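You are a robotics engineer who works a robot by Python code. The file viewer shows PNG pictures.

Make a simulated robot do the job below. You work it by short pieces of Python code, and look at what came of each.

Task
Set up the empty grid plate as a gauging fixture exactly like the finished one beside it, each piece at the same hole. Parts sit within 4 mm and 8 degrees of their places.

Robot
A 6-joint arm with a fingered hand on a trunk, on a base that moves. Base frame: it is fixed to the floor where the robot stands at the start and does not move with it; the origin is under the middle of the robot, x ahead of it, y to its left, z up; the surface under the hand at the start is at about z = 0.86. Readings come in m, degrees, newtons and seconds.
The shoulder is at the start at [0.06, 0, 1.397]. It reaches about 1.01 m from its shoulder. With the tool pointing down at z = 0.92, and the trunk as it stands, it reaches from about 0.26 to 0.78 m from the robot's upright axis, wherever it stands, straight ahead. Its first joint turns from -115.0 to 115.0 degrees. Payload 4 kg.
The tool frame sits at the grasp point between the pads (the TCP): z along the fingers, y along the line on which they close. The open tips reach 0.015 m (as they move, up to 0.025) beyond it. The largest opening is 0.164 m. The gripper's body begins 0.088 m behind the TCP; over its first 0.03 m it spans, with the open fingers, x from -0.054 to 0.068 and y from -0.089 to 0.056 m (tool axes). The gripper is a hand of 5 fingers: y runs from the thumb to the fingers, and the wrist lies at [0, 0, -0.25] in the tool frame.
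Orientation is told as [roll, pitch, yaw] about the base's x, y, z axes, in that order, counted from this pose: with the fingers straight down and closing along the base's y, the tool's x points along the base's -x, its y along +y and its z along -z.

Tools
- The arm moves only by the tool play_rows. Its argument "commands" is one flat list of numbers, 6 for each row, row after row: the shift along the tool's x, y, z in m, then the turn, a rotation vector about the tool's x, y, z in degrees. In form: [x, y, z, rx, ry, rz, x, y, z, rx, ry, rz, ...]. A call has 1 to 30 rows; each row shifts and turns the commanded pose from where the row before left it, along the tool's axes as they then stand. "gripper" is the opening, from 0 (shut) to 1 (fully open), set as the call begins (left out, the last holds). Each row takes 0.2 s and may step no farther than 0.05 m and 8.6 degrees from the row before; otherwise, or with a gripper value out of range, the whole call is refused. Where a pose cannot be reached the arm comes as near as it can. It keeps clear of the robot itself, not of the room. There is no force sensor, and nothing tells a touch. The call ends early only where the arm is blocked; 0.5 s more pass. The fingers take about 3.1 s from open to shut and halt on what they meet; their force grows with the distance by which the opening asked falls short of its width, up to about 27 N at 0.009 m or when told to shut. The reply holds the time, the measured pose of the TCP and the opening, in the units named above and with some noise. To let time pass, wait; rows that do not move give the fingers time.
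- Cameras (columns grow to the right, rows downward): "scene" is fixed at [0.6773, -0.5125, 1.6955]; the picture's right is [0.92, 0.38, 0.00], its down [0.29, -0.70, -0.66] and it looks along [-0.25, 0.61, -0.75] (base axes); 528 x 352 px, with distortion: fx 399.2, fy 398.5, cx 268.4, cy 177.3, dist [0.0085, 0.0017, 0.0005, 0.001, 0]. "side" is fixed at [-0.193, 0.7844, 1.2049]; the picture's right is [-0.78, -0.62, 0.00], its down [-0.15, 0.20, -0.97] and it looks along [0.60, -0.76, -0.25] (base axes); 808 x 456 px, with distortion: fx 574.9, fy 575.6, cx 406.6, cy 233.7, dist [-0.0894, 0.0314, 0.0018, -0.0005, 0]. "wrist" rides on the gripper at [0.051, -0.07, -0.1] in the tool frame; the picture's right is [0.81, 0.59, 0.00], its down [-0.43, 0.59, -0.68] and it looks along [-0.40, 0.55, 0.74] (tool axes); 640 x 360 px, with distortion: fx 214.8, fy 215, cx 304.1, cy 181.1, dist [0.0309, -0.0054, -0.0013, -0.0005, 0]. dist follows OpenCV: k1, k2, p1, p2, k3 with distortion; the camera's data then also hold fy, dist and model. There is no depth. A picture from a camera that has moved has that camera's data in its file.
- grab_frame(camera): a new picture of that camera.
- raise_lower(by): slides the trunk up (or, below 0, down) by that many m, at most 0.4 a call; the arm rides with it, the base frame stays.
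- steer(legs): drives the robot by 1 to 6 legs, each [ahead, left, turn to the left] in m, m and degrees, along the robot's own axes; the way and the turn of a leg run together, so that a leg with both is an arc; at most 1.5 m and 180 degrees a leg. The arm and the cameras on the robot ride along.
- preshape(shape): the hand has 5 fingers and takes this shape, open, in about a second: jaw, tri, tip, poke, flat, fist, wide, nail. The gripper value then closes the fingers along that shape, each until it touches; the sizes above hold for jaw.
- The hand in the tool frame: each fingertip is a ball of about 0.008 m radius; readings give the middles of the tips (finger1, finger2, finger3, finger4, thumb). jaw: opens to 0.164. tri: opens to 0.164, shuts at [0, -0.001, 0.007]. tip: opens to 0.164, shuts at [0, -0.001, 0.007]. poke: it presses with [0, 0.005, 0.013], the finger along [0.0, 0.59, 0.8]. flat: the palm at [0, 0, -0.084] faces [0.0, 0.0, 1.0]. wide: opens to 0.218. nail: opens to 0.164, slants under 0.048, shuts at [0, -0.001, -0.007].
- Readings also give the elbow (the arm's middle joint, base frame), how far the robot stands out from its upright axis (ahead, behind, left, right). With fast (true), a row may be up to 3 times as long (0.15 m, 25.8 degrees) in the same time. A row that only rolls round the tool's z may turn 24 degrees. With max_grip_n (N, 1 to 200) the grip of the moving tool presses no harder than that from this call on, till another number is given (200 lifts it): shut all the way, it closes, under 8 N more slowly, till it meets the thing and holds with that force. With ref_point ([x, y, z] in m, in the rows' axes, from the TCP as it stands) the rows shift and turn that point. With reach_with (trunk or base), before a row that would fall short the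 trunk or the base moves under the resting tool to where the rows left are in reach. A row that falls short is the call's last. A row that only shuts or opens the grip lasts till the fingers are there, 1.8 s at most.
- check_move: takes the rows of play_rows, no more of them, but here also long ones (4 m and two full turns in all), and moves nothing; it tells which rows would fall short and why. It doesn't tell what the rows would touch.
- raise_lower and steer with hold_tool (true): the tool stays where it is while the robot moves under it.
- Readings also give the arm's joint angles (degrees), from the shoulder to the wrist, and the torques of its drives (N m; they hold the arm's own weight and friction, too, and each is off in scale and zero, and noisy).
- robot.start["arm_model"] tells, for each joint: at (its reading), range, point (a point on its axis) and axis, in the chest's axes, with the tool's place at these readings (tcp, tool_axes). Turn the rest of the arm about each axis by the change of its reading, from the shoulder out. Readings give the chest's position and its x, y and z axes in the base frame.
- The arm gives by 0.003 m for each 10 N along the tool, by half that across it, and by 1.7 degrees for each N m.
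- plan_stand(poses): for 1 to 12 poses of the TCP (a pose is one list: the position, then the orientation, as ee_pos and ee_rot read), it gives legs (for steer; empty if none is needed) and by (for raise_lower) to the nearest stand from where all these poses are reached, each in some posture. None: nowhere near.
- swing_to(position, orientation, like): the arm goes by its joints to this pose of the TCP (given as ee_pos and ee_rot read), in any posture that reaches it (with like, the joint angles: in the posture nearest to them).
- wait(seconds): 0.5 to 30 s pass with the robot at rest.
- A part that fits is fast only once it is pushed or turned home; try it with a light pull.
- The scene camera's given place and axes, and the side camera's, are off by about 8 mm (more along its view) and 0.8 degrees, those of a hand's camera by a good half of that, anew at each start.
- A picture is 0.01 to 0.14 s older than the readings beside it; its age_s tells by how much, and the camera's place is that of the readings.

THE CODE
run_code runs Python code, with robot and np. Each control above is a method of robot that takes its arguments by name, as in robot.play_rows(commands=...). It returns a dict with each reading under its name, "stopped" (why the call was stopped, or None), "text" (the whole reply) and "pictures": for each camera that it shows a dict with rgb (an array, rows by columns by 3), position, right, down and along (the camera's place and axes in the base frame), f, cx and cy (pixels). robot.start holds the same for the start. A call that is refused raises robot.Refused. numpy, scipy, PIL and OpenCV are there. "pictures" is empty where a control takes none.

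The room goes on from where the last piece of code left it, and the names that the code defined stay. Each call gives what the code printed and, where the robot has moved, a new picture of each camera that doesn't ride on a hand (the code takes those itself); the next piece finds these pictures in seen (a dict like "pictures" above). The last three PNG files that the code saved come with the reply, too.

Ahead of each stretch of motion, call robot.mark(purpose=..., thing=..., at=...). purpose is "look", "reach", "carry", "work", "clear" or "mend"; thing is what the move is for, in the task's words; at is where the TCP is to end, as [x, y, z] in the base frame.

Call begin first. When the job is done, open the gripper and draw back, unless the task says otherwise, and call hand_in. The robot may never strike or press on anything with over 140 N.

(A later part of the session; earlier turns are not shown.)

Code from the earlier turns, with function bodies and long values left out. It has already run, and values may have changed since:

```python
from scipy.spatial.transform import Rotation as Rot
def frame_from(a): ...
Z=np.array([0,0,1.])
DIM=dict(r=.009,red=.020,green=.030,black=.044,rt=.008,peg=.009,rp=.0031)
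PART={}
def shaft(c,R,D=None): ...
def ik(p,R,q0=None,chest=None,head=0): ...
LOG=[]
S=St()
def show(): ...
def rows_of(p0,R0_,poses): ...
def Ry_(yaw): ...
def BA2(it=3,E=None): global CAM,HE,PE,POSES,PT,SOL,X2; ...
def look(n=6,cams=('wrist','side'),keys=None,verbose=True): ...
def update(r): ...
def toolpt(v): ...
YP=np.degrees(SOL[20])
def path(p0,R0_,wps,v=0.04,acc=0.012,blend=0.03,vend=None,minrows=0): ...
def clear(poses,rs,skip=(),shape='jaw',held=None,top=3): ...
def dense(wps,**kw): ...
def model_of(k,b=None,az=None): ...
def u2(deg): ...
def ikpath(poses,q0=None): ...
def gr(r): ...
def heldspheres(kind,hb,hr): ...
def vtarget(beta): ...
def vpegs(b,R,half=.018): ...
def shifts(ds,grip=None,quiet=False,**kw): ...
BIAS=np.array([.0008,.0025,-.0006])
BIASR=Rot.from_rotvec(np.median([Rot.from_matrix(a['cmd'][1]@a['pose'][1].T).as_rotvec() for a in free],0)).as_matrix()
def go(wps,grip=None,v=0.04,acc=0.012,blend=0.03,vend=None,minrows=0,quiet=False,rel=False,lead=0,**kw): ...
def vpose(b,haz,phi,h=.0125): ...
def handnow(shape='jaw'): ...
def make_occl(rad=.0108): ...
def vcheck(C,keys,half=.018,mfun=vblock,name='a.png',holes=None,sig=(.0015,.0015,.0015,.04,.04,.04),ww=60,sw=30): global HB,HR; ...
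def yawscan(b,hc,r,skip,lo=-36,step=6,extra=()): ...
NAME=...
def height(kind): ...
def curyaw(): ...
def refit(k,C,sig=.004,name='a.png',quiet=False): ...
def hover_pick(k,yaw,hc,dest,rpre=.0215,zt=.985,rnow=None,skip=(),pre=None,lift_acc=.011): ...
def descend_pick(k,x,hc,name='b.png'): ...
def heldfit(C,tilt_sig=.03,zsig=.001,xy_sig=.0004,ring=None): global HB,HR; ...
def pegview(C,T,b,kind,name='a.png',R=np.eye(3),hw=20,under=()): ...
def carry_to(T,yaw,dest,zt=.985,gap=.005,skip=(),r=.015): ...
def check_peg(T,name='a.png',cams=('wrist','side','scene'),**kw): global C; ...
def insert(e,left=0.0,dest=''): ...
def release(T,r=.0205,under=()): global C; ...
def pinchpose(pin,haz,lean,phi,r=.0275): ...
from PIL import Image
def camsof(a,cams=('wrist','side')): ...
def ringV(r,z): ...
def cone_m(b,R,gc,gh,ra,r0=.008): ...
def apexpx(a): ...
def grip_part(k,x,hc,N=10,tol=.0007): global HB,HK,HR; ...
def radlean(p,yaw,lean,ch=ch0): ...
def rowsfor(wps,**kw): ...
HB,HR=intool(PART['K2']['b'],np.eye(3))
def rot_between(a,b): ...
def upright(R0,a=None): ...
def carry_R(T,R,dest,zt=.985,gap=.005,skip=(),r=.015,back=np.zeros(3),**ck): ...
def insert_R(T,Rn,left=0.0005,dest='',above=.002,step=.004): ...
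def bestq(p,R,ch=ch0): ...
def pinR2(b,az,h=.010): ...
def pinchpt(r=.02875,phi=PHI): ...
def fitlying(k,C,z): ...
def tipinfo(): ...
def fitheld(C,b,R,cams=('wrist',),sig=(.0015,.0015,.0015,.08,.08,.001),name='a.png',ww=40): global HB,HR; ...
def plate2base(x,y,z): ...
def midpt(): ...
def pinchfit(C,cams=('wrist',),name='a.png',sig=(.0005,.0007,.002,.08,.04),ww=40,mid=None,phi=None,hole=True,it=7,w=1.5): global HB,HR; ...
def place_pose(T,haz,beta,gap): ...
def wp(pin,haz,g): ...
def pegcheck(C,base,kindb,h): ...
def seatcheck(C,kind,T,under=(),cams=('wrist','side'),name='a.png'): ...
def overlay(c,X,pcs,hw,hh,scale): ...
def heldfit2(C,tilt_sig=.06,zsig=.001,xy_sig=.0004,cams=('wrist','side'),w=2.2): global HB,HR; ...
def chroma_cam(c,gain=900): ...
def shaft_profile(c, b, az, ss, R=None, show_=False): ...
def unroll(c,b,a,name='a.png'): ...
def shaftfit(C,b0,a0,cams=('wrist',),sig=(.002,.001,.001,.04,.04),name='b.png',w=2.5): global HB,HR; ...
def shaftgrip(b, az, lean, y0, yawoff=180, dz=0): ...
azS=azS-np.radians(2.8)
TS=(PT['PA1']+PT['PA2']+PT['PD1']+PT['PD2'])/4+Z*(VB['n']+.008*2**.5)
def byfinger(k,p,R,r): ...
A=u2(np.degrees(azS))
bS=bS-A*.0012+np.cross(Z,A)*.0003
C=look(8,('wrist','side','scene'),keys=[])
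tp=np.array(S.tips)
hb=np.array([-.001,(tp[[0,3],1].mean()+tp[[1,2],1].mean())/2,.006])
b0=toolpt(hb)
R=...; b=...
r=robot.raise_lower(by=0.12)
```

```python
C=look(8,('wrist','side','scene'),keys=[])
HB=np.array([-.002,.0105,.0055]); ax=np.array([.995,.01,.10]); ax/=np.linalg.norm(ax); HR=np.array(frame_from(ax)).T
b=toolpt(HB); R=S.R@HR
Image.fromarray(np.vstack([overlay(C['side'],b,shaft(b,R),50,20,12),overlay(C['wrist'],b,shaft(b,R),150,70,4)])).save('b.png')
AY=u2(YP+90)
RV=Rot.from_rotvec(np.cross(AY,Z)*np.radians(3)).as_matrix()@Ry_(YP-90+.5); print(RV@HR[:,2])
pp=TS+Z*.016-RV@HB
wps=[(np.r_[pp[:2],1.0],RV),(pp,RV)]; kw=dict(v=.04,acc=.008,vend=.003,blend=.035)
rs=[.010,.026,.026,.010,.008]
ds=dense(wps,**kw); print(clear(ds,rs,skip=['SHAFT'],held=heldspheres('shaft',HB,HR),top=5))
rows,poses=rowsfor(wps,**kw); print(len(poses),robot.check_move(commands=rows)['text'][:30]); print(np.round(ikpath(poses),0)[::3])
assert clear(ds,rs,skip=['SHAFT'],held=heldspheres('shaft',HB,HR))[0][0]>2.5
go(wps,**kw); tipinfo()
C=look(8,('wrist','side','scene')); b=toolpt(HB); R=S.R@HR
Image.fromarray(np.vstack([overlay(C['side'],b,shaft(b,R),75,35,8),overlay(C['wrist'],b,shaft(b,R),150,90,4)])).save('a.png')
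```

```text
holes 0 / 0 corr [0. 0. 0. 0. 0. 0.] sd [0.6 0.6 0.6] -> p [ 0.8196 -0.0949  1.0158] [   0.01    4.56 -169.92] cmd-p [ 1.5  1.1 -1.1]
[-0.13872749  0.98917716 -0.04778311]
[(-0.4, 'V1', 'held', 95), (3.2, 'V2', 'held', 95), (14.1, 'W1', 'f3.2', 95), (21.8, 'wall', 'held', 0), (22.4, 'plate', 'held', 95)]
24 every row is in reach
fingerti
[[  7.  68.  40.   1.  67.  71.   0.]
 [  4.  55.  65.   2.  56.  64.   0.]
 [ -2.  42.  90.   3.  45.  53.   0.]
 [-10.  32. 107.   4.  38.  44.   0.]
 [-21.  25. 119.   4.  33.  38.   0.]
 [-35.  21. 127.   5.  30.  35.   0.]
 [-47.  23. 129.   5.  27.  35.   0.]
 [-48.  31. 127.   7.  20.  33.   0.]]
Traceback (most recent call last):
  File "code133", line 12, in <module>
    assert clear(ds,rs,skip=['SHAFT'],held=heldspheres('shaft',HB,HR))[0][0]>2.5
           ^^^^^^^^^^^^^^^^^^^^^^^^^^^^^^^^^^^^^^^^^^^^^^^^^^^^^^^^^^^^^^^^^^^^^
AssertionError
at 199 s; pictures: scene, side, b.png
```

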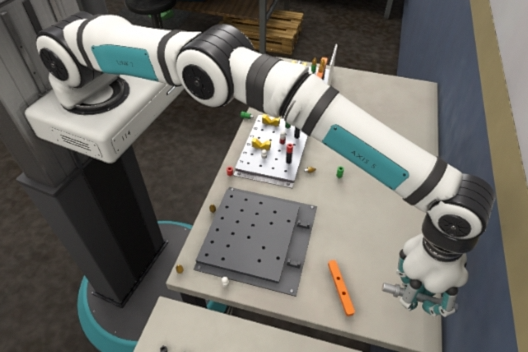

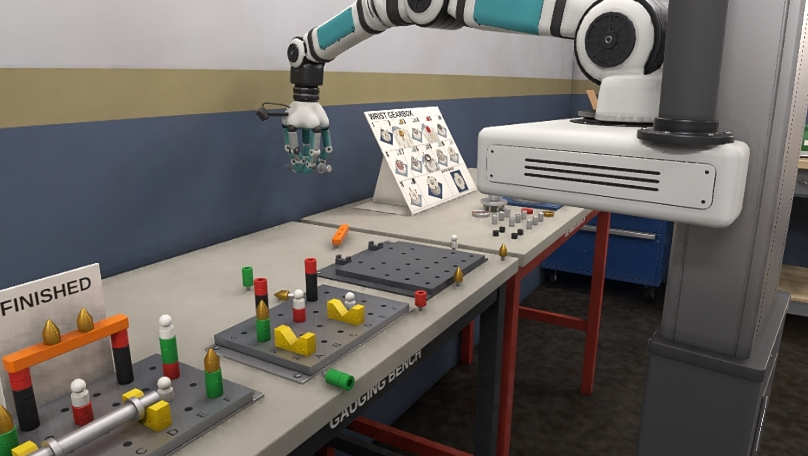

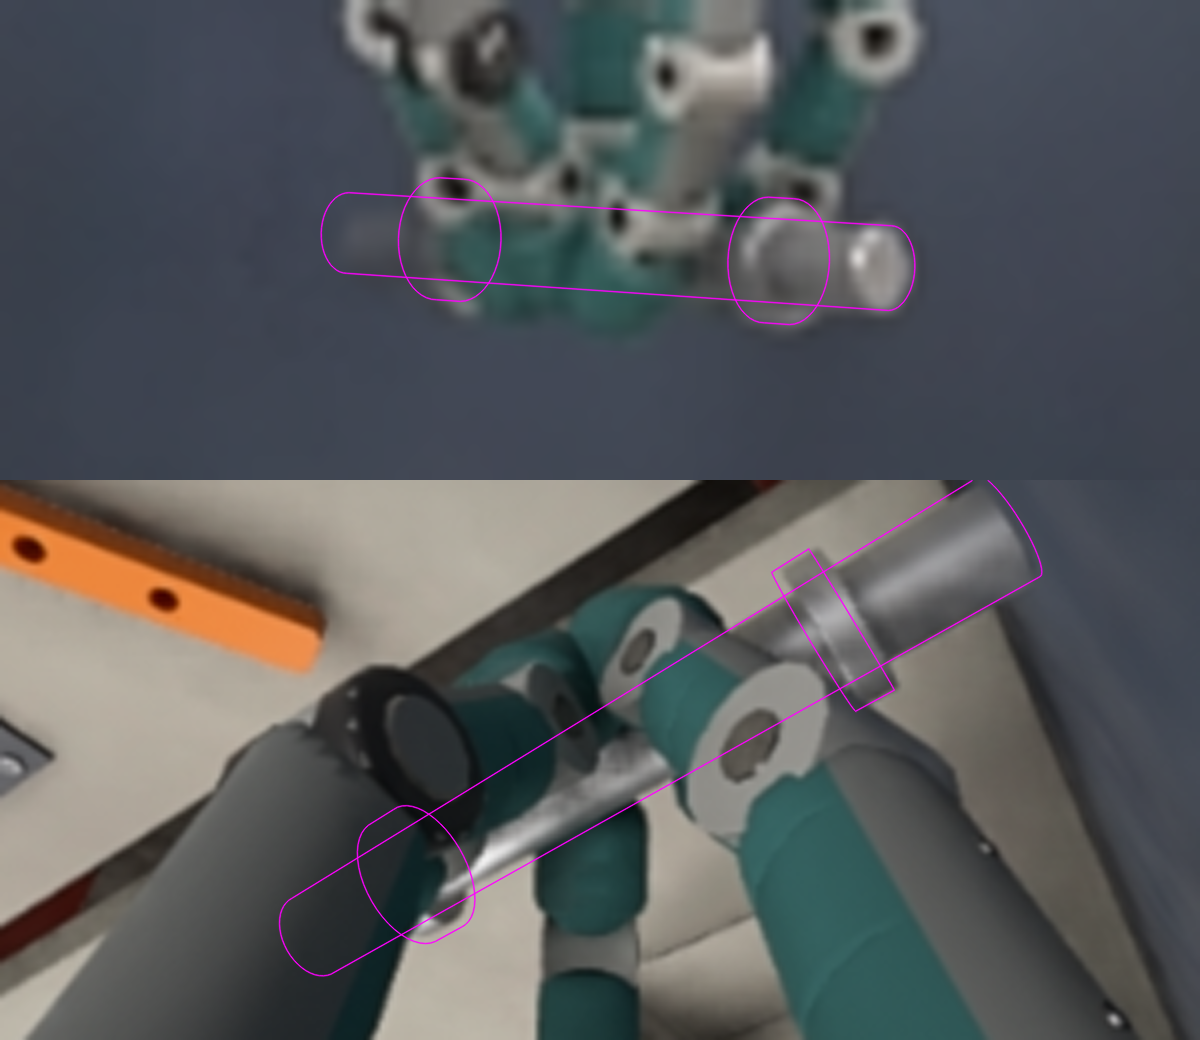

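```python
print(clear(ds,rs,skip=['SHAFT'],top=3),clear(ds,rs,skip=['SHAFT','V1','V2'],held=heldspheres('shaft',HB,HR),top=3))
go(wps,**kw); tipinfo()
C=look(8,('wrist','side','scene')); b=toolpt(HB); R=S.R@HR
print('centre-seat (plate x,y,z)',np.round([(b-TS)@u2(YP),(b-TS)@AY,(b-TS)[2]],4)*1000,'axis',R[:,2]@u2(YP),R[2,2])
Image.fromarray(np.vstack([overlay(C['side'],b,shaft(b,R),75,35,8),overlay(C['wrist'],b,shaft(b,R),150,90,4)])).save('a.png')
```

```text
[(14.1, 'W1', 'f3.2', 95), (20.0, 'V1', 'f2.2', 95), (22.0, 'V2', 'f3.2', 95)] [(14.1, 'W1', 'f3.2', 95), (21.8, 'wall', 'held', 0), (22.4, 'plate', 'held', 95)]
t 205.3 stopped None | p [0.3275 0.3083 0.918 ] rpy [ -0.11   3.46 -81.69] | ee [0.3282, 0.3103, 0.9178] [-0.1, 3.5, -81.6] | cmd-p [ 2.2  2.3 -0.7] gap 0.0062
   tips r [ 9.3 26.7 24.9 10.5  2.5] z [9.2 5.  6.  7.2 5.7] q [-47.4, 32.5, 0.0, 127.6, 9.1, 17.9, 30.5] tq [-0.45, -22.7, -0.23, -6.34, -0.34, 0.15, 0.05] chest [0.0021, 0.0034, 1.2594]
r [ 9.3 26.7 24.9 10.5  2.5] daz [ 4.  7. -6.  4.  5.] sep34 25.8 mid [-11.    8.9   6.6]
holes 16 / 16 corr [ 0.5  0.5  0.4 -2.  -0.1  0.5] sd [0.06 0.06 0.09] -> p [0.3279 0.3088 0.9184] [ -0.12   3.35 -81.66] cmd-p [ 1.8  1.8 -1.1]
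centre-seat (plate x,y,z) [-0.9  0.8 16.4] axis 0.004973304624528006 -0.04178152825903337
at 205 s; pictures: scene, side, a.png
```

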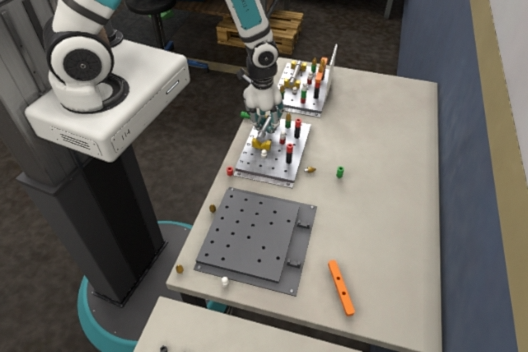

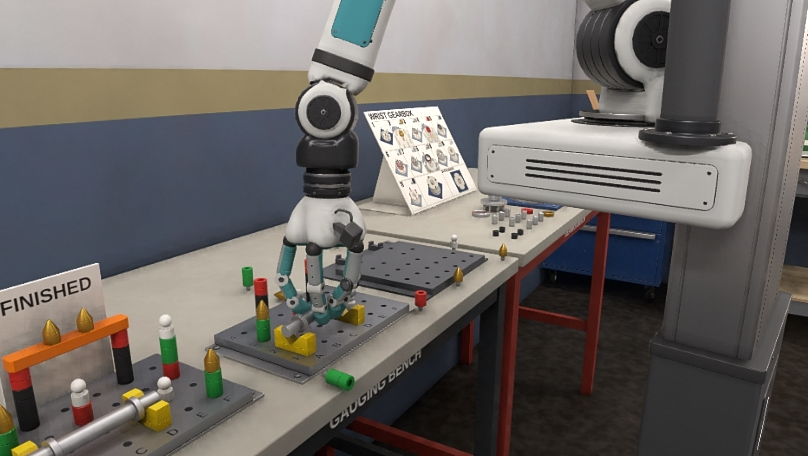

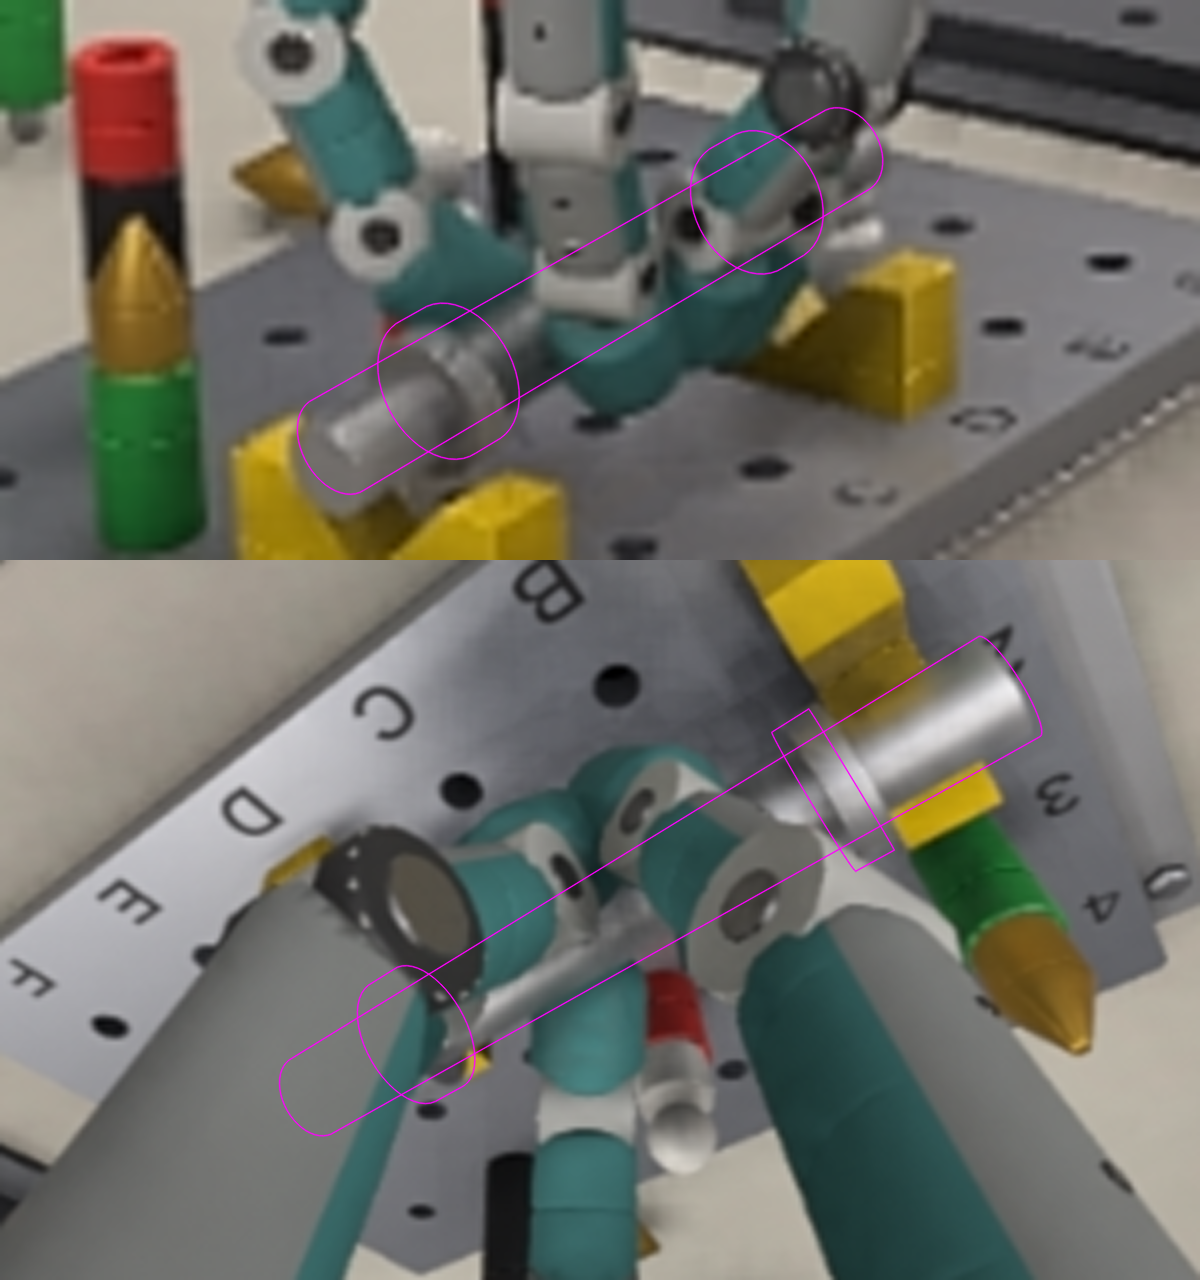

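```python
HB=HB+np.array([0,0,.0026]); b=toolpt(HB); d=TS-b; print(d*1000)
robot.mark(purpose='work',thing='lay the shaft in the V-blocks',at=[float(a_) for a_ in S.p+d])
shifts([[d[0],d[1],-.005],[0,0,-.004],[0,0,-.003],[0,0,d[2]+.012]]); tipinfo()
C=look(8,('wrist','side','scene')); RS=np.array(frame_from(AY)).T
print('seat in tool',(TS-S.p)@S.R*1000)
Image.fromarray(np.vstack([overlay(C['side'],TS,shaft(TS,RS),75,35,8),overlay(C['wrist'],TS,shaft(TS,RS),150,90,4)])).save('a.png')
for up in (0,.003,.005): print(up,clear([(S.p+Z*up,S.R)],.031,skip=['SHAFT'],top=3))
```

```text
[  1.0422147   -0.81818764 -13.85010769]
t 206.3 stopped None | p [0.3282 0.308  0.9062] rpy [  0.01   3.6  -81.52] | ee [0.3281, 0.3083, 0.9051] [0.0, 3.6, -81.4] | cmd-p [ 2.5  1.7 -2.8] gap 0.0062
   tips r [ 9.3 26.7 24.9 10.5  2.5] z [9.2 5.  6.  7.2 5.7] q [-47.1, 34.5, 0.0, 127.1, 10.4, 16.3, 28.7] tq [-0.08, -21.41, -0.05, -5.5, -0.36, -0.16, 0.13] chest [0.0018, 0.0033, 1.2595]
r [ 9.3 26.7 24.9 10.5  2.5] daz [ 4.  7. -6.  4.  5.] sep34 25.8 mid [-11.    8.9   6.6]
holes 16 / 16 corr [ 0.8  0.3  0.2 -1.1  0.6 -0.4] sd [0.06 0.06 0.09] -> p [0.329  0.3083 0.9064] [ -0.04   3.54 -81.54] cmd-p [ 1.7  1.4 -3. ]
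seat in tool [-2.53910279 10.37090398  9.99174413]
0 [(-0.6, 'V2', 'f4.2', 0), (0.8, 'V1', 'f1.2', 0), (9.2, 'W1', 'f3.1', 0)]
0.003 [(2.0, 'V2', 'f4.2', 0), (2.6, 'V1', 'f1.2', 0), (9.6, 'W1', 'f3.1', 0)]
0.005 [(3.3, 'V2', 'f4.2', 0), (3.9, 'V1', 'f1.2', 0), (10.0, 'W1', 'f3.1', 0)]
at 206 s; pictures: scene, side, a.png
```

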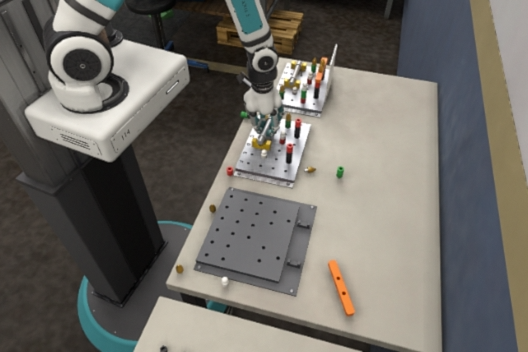

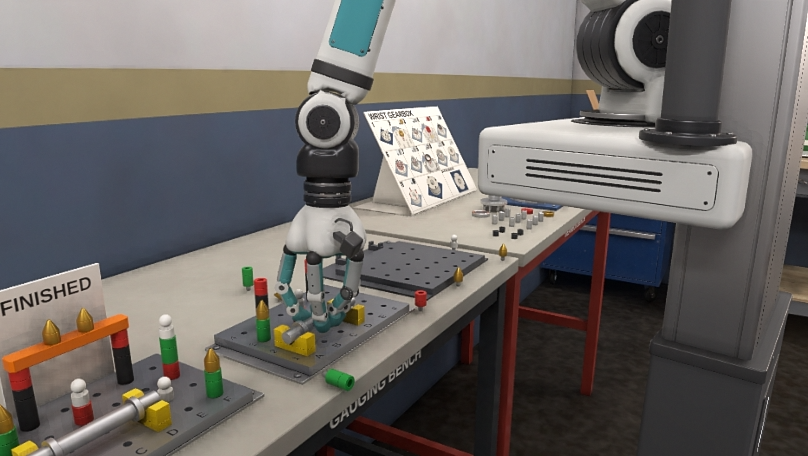

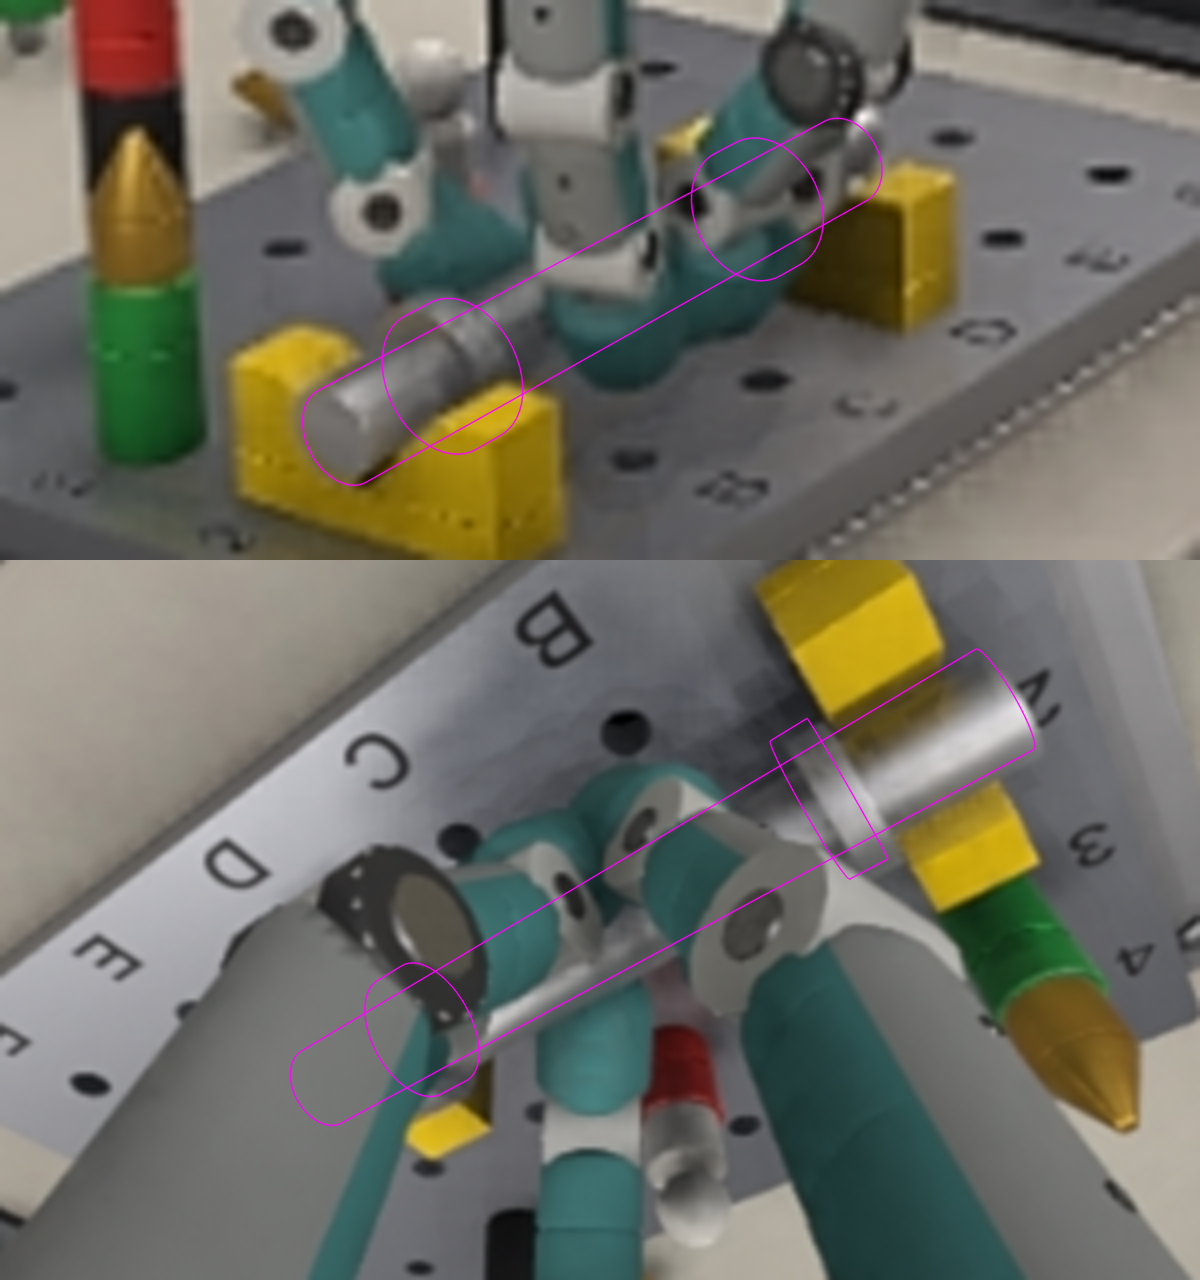

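```python
robot.mark(purpose='clear',thing='shaft',at=[float(a_) for a_ in S.p+Z*.12])
shifts([np.zeros(3),Z*.001,Z*.002,Z*.002,np.zeros(3),np.zeros(3)],grip=gr(.0335),max_grip_n=3); tipinfo(); print(np.round(np.array(S.tips)*1000,1))
C=look(8,('wrist','side','scene'))
print('seat in tool',(TS-S.p)@S.R*1000)
Image.fromarray(np.vstack([overlay(C['side'],TS,shaft(TS,RS),75,35,8),overlay(C['wrist'],TS,shaft(TS,RS),150,90,4)])).save('a.png')
Image.fromarray(unroll(C['wrist'],TS,AY)).save('b.png')
```

```text
t 209.2 stopped None | p [0.3279 0.3084 0.9097] rpy [ -0.18   3.36 -81.68] | ee [0.3281, 0.3089, 0.9094] [-0.2, 3.4, -81.7] | cmd-p [ 2.9  1.4 -1.3] gap 0.0517
   tips r [33.6 39.3 37.3 33.1 32.8] z [6.9 7.6 7.  6.3 6.9] q [-47.3, 34.0, 0.0, 127.1, 9.5, 16.9, 29.9] tq [-0.05, -21.43, -0.14, -5.55, -0.31, 0.15, 0.0] chest [0.0019, 0.0033, 1.2594]
r [33.6 39.3 37.3 33.1 32.8] daz [-0.  1. -0.  0. -0.] sep34 41.9 mid [-26.6   9.9   6.6]
[[ 31.9 -10.6   6.9]
 [ 22.8  32.    7.6]
 [-21.8  30.3   7. ]
 [-31.4 -10.5   6.3]
 [ -0.1 -32.8   6.9]]
holes 16 / 16 corr [ 1.1  0.3 -0.   0.1 -0.9 -0.1] sd [0.06 0.05 0.09] -> p [0.329  0.3087 0.9097] [ -0.12   3.36 -81.68] cmd-p [ 1.8  1.1 -1.2]
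seat in tool [-3.01630183 10.40319004 13.21062766]
n [0.8  0.11 0.59]
at 209 s; pictures: scene, side, a.png, b.png
```

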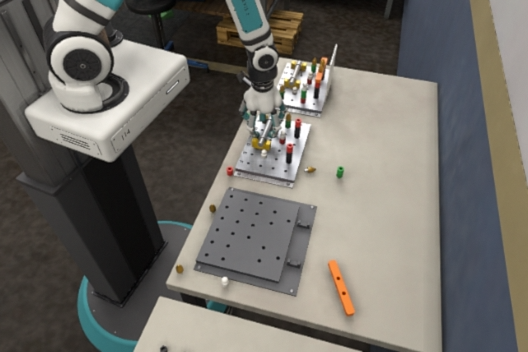

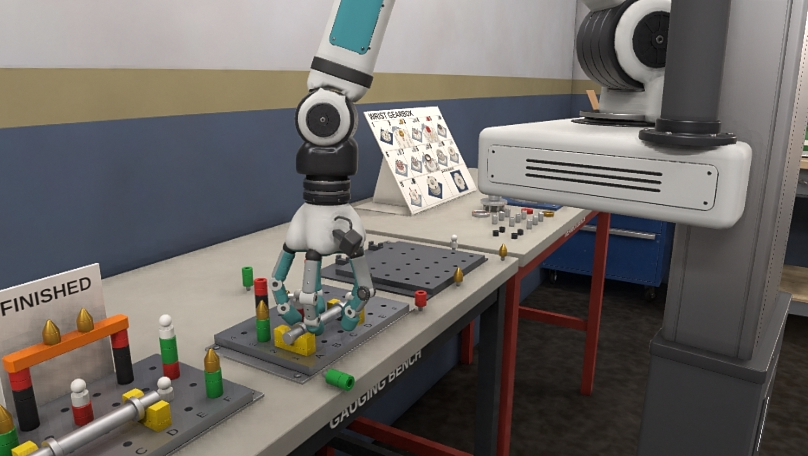

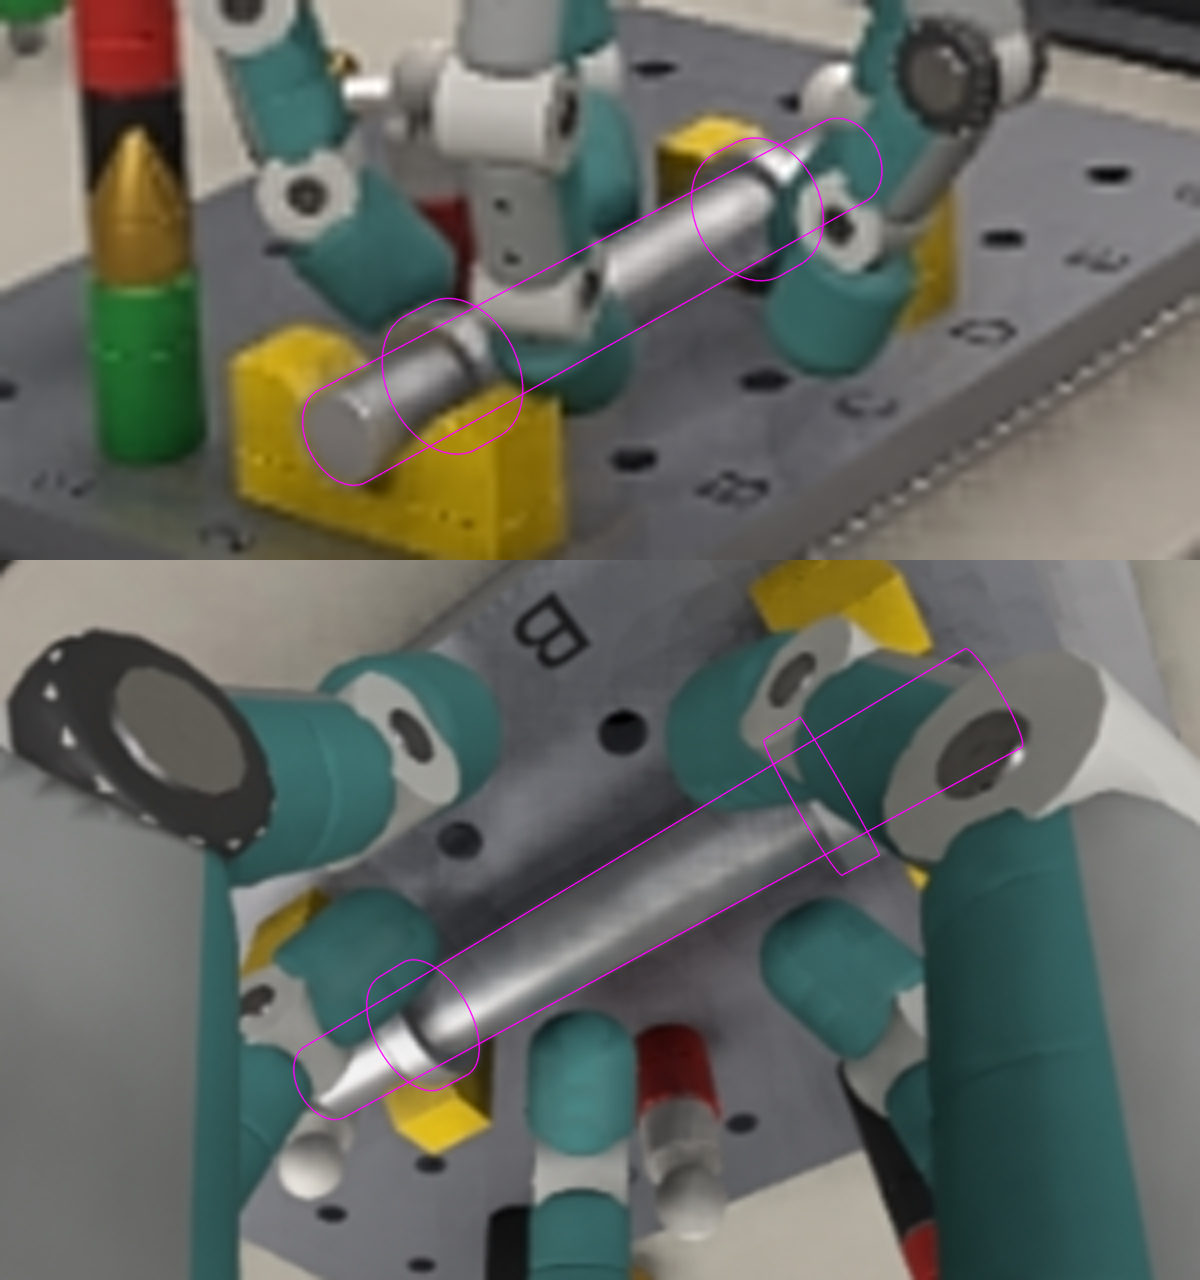

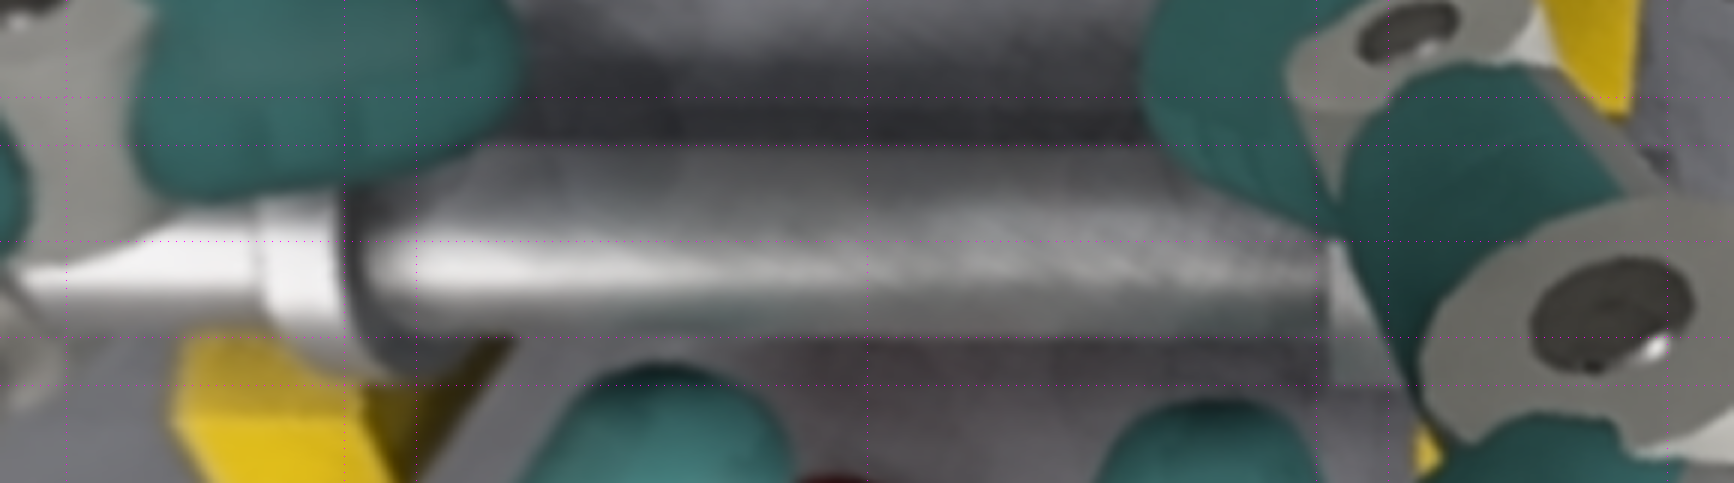

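```python
PART['SHAFT'].update(b=TS.copy(),az=np.radians(YP+90),done=True)
r=robot.raise_lower(by=0.125); update(r); S.cp=S.cp+Z*.125; show()
C=look(8,('wrist','side','scene'))
Image.fromarray(np.vstack([overlay(C['side'],TS,shaft(TS,RS),75,35,8),overlay(C['wrist'],TS,shaft(TS,RS),100,60,6)])).save('a.png')
x,inf=refit('R1',C,name=None)
print('pick',yawscan(PART['R1']['b'],.0145,.0215,['R1'],lo=-100))
print('place',yawscan(PT['PF3'],.0155,.0205,['R1','plate'],lo=-100))
```

```text
t 211.3 stopped None | p [0.3277 0.3087 1.0336] rpy [ -0.13   3.43 -81.74] | ee [0.3276, 0.3091, 1.0318] [-0.2, 3.4, -81.7] | cmd-p [ 3.1  1.1 -0.1] gap 0.0496
   tips r [33.6 33.  33.7 33.1 32.8] z [6.9 7.5 6.9 6.3 6.9] q [-47.3, 33.8, 0.0, 127.2, 9.4, 17.0, 30.0] tq [0.48, -22.18, 0.28, -5.01, -0.33, 0.29, -0.04] chest [0.0017, 0.0035, 1.3819]
holes 16 / 17 corr [ 0.8  0.5 -0.1 -1.4 -2.2  1. ] sd [0.29 0.1  0.14] -> p [0.3285 0.3091 1.0335] [ -0.02   3.34 -81.67] cmd-p [ 2.3  0.6 -0.1]
R1 moved by [ 0.06 -0.09  0.04] -0.0 [0, 71, 40] 0.1 sd [0.13 0.17] in tool [-185.1  -45.4  152.5]
pick [(-100, 1.4, 'plate'), (-94, 3.1, 'plate'), (-88, 1.8, 'plate'), (-82, 0.5, 'plate'), (-76, -0.5, 'plate'), (-70, -1.1, 'plate'), (-64, -1.5, 'plate'), (-58, -1.5, 'plate'), (-52, -1.5, 'plate'), (-46, -1.5, 'plate'), (-40, -1.1, 'plate'), (-34, -0.1, 'plate')]
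place [(-100, 4.3, 'R2'), (-94, -0.5, 'R2'), (-88, -5.6, 'R2'), (-82, -10.7, 'R2'), (-76, -15.4, 'R2'), (-70, -15.4, 'R2'), (-64, -10.8, 'R2'), (-58, -5.7, 'R2'), (-52, -0.6, 'R2'), (-46, 1.3, 'W2'), (-40, 3.5, 'W2'), (-34, 6.4, 'W2')]
at 211 s; pictures: scene, side, a.png
```

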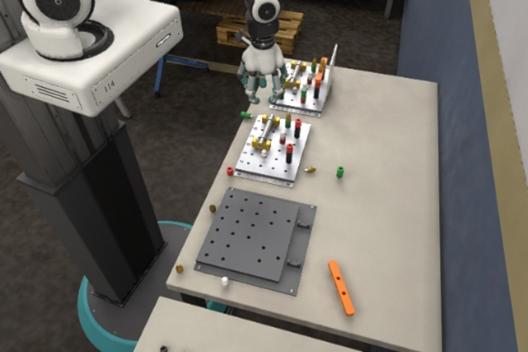

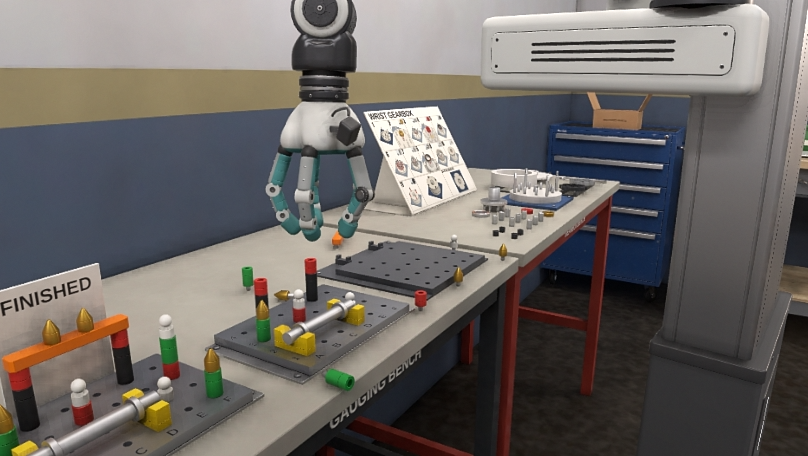

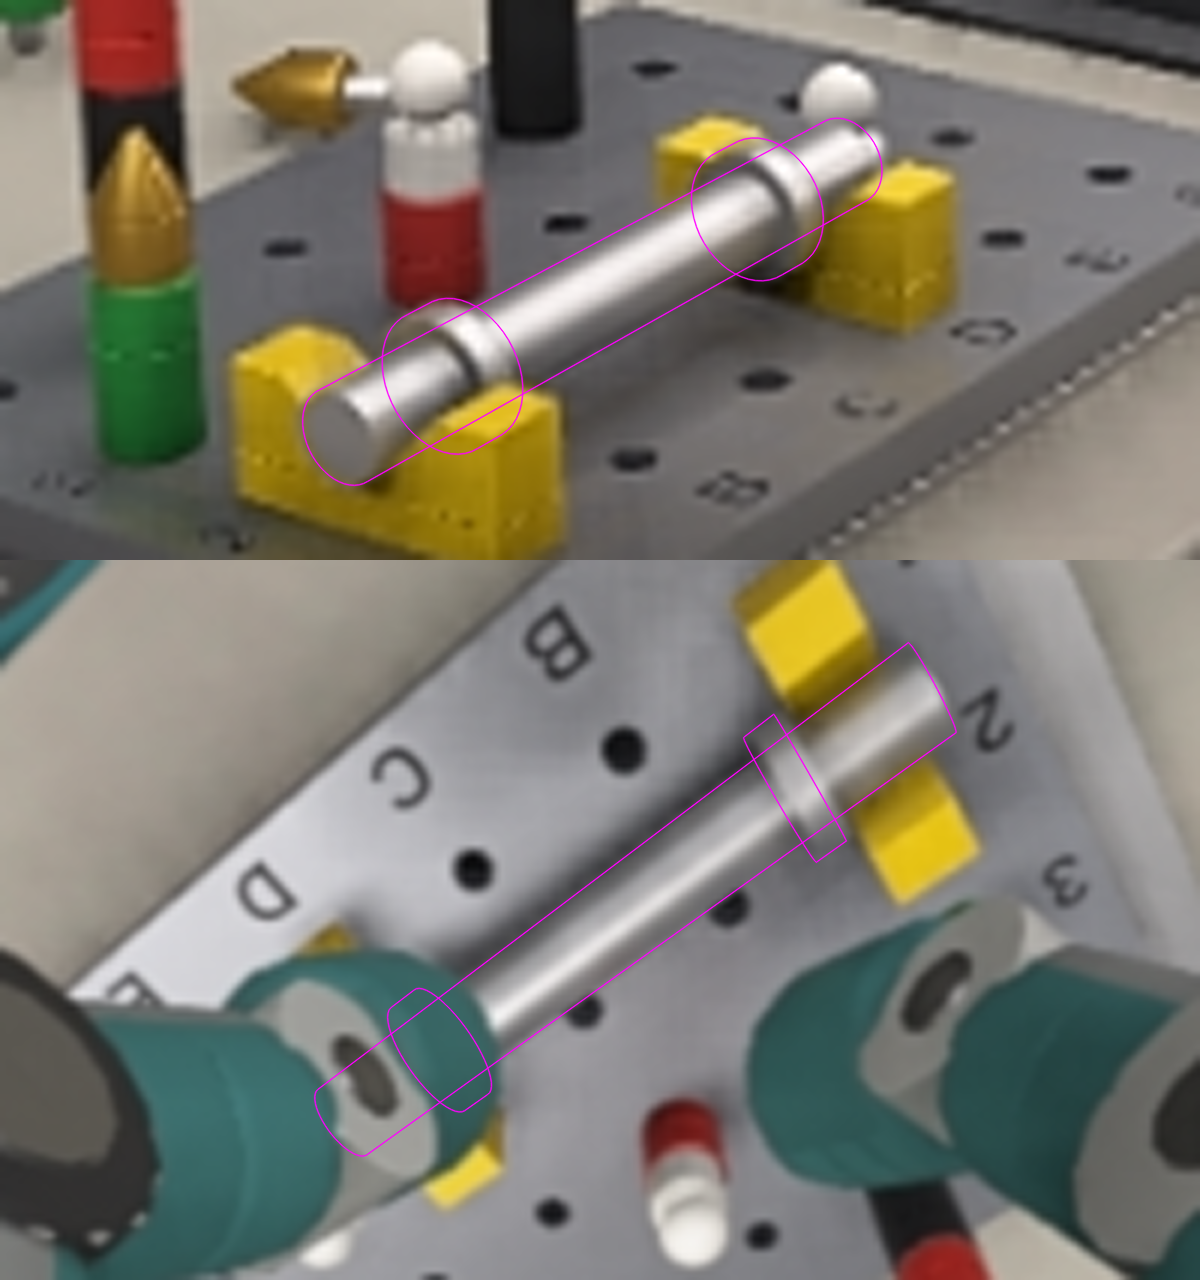

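```python
for i in (35,36,37,39,40): print(LOG[i]['q'],LOG[i]['ee'])
ch1=np.array(S.r['chest_position']) if 'chest_position' in S.r else None; print(ch1,S.r.keys())
print(yawscan(PT['PF3'],.0155,.0205,['R1','plate'],lo=-40,step=2)[:8])
b=PART['R1']['b']
for p in (b+Z*.0215,b+Z*.044,b+Z*.09,PT['PF3']+Z*.022,PT['PF3']+Z*.08):
    print(np.round(ik(p,Ry_(-22),q0=np.array([-25,45,130,0,-5,-40.]),chest=np.array([.002,.003,1.382]))[0],1))
```

```text
[-50.2, 62.6, 0.0, 101.7, 9.3, 20.4, 139.1] [0.3428 0.3634 0.8955]
[-20.8, 52.2, 0.0, 132.1, -0.6, -4.4, 78.5] [0.3523 0.1113 0.9252]
[-20.4, 56.6, 0.0, 129.5, -0.5, -6.2, 78.0] [0.3535 0.1103 0.9019]
[-20.6, 56.8, 0.0, 129.5, -0.5, -6.4, 78.1] [0.3522 0.1105 0.8996]
[-48.5, 59.4, 0.0, 102.2, 0.9, 18.1, 147.4] [0.3853 0.3691 0.9203]
None dict_keys(['stopped', 'text', 'clock', 'ee_pos', 'ee_rot', 'finger_gap', 'shape', 'fingertips', 'joint angles', 'joint torques', 'elbow', 'trunk travel left (down, up)', 'robot x, y, heading', 'stands out', 'chest position', 'chest axes', 'pictures'])
[(-40, 3.5, 'W2'), (-38, 4.5, 'W2'), (-36, 5.4, 'W2'), (-34, 6.4, 'W2'), (-32, 7.5, 'K2'), (-30, 5.9, 'R2'), (-28, 4.3, 'R2'), (-26, 2.7, 'R2')]
[-27.1  56.1 134.3   0.  -10.5 -41. ]
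[-27.1  51.8 136.8   0.   -8.6 -41. ]
[-27.1  42.4 141.3   0.   -3.7 -41. ]
[-28.4  56.2 117.5  -0.    6.4 -39.6]
[-28.4  46.6 122.4  -0.   11.  -39.6]
at 211 s; pictures: none, as the robot has not moved
```

```python
def hover_to(k,R,hc,dest,rpre=.0215,zt=.985,rnow=None,skip=(),up=.017,first=None,cams=('wrist','side','scene'),fit=True):
    global C
    v=PART[k]; b=v['b']; h=DIM.get(v['kind'],.0235 if v['kind']=='gold' else .0267)
    ph=b+Z*(h+up+.007); pg=b+Z*(hc+.007)
    wps=([] if first is None else list(first))+[(np.r_[ph[:2],max(zt,ph[2]+.02)],R),(ph,R)]; kw=dict(v=.04,acc=.010,vend=.003,blend=.035)
    ds=dense(wps,**kw); cl=clear(ds,rpre if rnow is None else rnow,skip=skip); print('path',cl,'grasp',clear([(pg,R)],rpre,skip=[k,'bench'])); assert cl[0][0]>1
    robot.mark(purpose='reach',thing=NAME[v['kind']]+' for '+dest,at=[float(a) for a in pg])
    go(wps,grip=gr(rpre),**kw); C=look(8,cams)
    return refit(k,C) if fit else None
x,inf=hover_to('R1',Ry_(-22),.0145,'F3',zt=.975,first=[(np.array([.322,.21,1.01]),Ry_(-55))],rnow=.033)
```

```text
path [(20.9, 'R1', 'f4.2', 55), (21.5, 'plate', 'f3.2', 55), (33.7, 'flange', 'f3.2', 55)] grasp [(3.1, 'plate', 'f2.2', 0), (11.2, 'flange', 'f3.2', 0), (21.3, 'traybase', 'f4.2', 0)]
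t 213.6 stopped None | p [0.3095 0.1482 0.9829] rpy [ -0.12   0.2  -29.33] | ee [0.3101, 0.1488, 0.9818] [-0.1, 0.2, -29.3] | cmd-p [  0.3 -17.1 -69.1] gap 0.0264
   tips r [20.8 20.7 21.9 20.9 20.9] z [6.6 7.3 5.6 8.  5.9] q [-30.3, 37.7, 0.0, 141.7, 8.0, 0.7, -38.4] tq [0.27, -17.88, 0.1, -1.97, -0.49, 0.12, 0.09] chest [0.0016, 0.0025, 1.3823]
holes 19 / 19 corr [ 1.   0.2  0.4 -2.3 -1.3  1.5] sd [0.11 0.1  0.12] -> p [0.3105 0.1485 0.9833] [ -0.2    0.07 -29.24] cmd-p [ -0.7 -17.4 -69.5]
R1 moved by [-1.01  1.36  0.47] -0.0 [113, 72, 40] 0.09 sd [0.05 0.03] in tool [ -6.9 -17.  112.5]
at 214 s; pictures: scene, side, a.png
```

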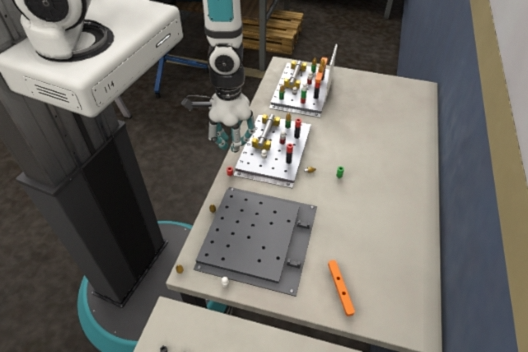

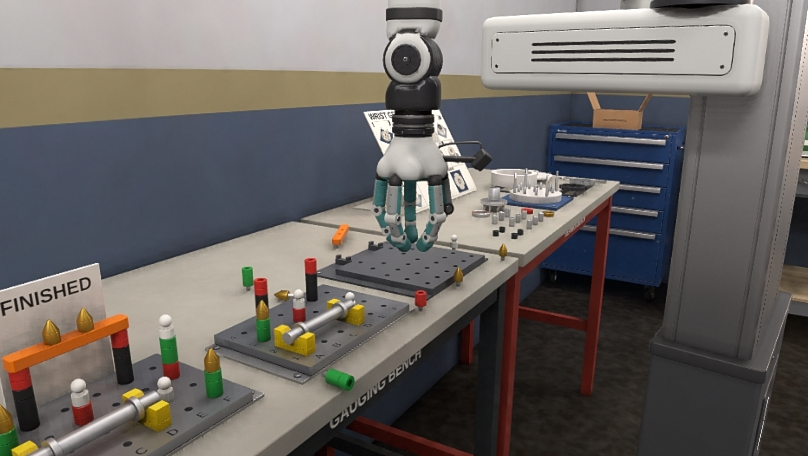

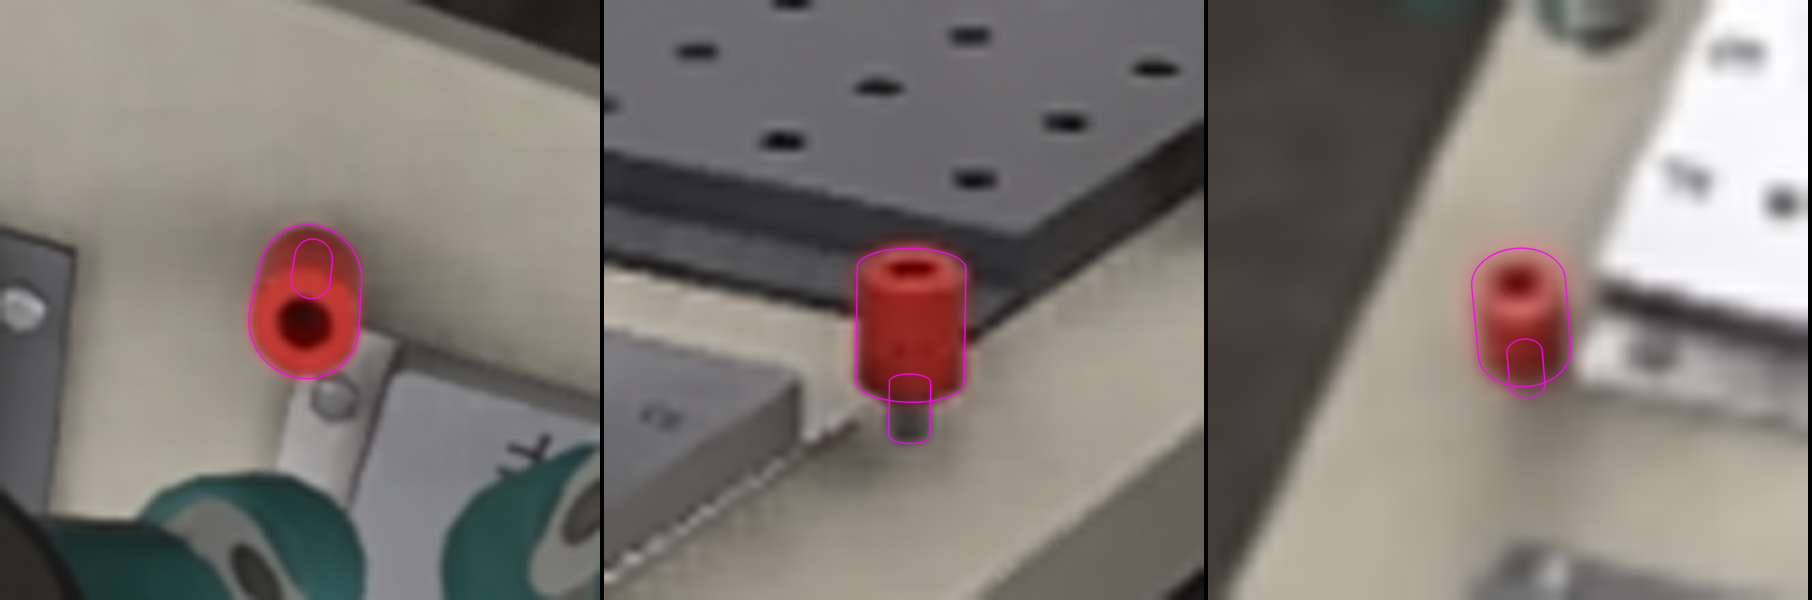

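```python
print(S.r['text'][:700])
S.cp=S.p+BIAS; S.cR=BIASR@S.R
PART['R1']['b'][:2]=(PART['R1']['b'][:2]+x[:2]*2)/3
b=PART['R1']['b']; Rr=Ry_(-22)
wps=[(b+Z*.044+[.003,.008,0]+Z*.012,Rr),(b+Z*.044,Rr)]; kw=dict(v=.025,acc=.008,vend=.003,blend=.02)
poses=path(S.p,S.R,wps,**kw); print(np.round(ikpath(poses),1))
print(robot.check_move(commands=rows_of(S.p,S.R,poses+[(b+Z*.0215,Rr)]))['text'][:600])
```

```text
clock: 213.6
ee_pos: [0.3101, 0.1488, 0.9818]
ee_rot: [-0.1, 0.2, -29.3]
finger_gap: 0.0264
shape: jaw
fingertips: [[0.0199, -0.0061, 0.0066], [0.0123, 0.0167, 0.0073], [-0.0129, 0.0177, 0.0056], [-0.0199, -0.0063, 0.008], [0.0001, -0.0209, 0.0059]]
joint angles: [-30.3, 37.7, 0.0, 141.7, 8.0, 0.7, -38.4]
joint torques: [0.27, -17.88, 0.1, -1.97, -0.49, 0.12, 0.09]
elbow: [0.2733, 0.1229, 1.6374]
out of reach, approached as far as the arm can: row 9 (row 9: the arm can't take that pose from this posture; short by 0.01 m and 3.0 degrees)
joints allow a turn about the tool's z of: [360.0, -300.0]
trunk travel left (down, up): [-0.91, 0.08]
robot x, y, heading: [0.0007, 0.0002, 0.0]
stands out:
[[-30.3  39.2 141.  -30.4   0.1  -0.9   0. ]
 [-29.9  41.7 140.1   1.1  -1.6 -34.4   0. ]
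 [-29.2  45.4 138.8   0.3  -4.1 -36.5   0. ]
 [-28.7  48.4 137.5   0.1  -5.9 -38.7   0. ]
 [-28.   50.4 137.    0.   -7.3 -40.    0. ]
 [-27.5  51.5 136.8   0.   -8.2 -40.5   0. ]
 [-27.3  51.8 136.7   0.   -8.6 -40.7   0. ]]
every row is in reach
fingertips at the last pose, as now bent (base frame): [[0.287, 0.132, 0.883], [0.303, 0.15, 0.883], [0.326, 0.141, 0.884], [0.324, 0.117, 0.883], [0.3, 0.11, 0.884]]
at 214 s; pictures: scene, side
```

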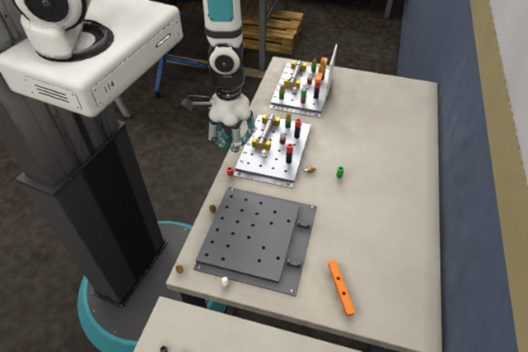

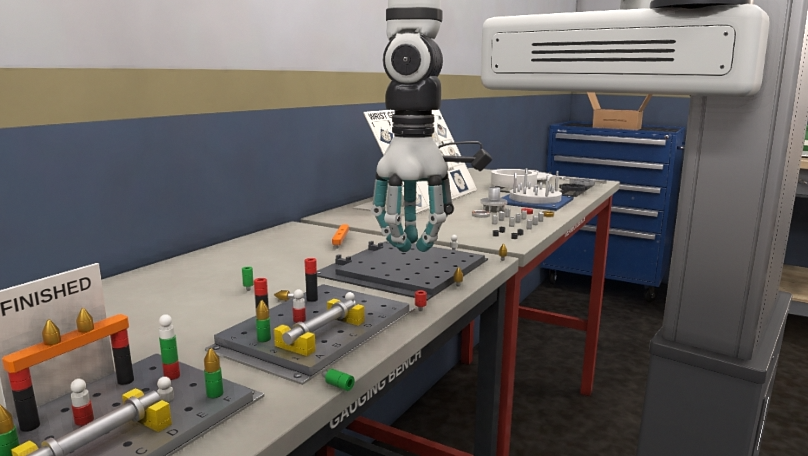

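```python
go(wps,rel=True,**kw); print('out of reach' in S.r['text'])
C=look(8,('wrist','side','scene')); x,inf=refit('R1',C)
```

```text
t 215.5 stopped None | p [0.3089 0.1282 0.9122] rpy [  0.22  -0.11 -22.15] | ee [0.3089, 0.1282, 0.9124] [0.2, -0.1, -22.1] | cmd-p [-0.1  3.9  1.5] gap 0.0264
   tips r [20.8 20.7 21.9 20.9 20.9] z [6.6 7.3 5.6 8.  5.9] q [-27.1, 51.9, 0.0, 137.1, -0.9, -9.3, -39.9] tq [0.36, -20.69, 0.07, 1.02, -0.32, 0.11, 0.02] chest [0.0019, 0.0024, 1.3823]
False
holes 11 / 13 corr [ 0.3  1.3  1.6 -2.3  2.1 -0.8] sd [0.08 0.16 0.16] -> p [0.3091 0.1295 0.9139] [  0.05  -0.04 -22.2 ] cmd-p [-0.3  2.6 -0.1]
R1 moved by [-0.44  0.74  0.77] -0.0 [72, 57, 12] 0.09 sd [0.06 0.05] in tool [ 1.5  0.2 42.7]
at 216 s; pictures: scene, side, a.png
```

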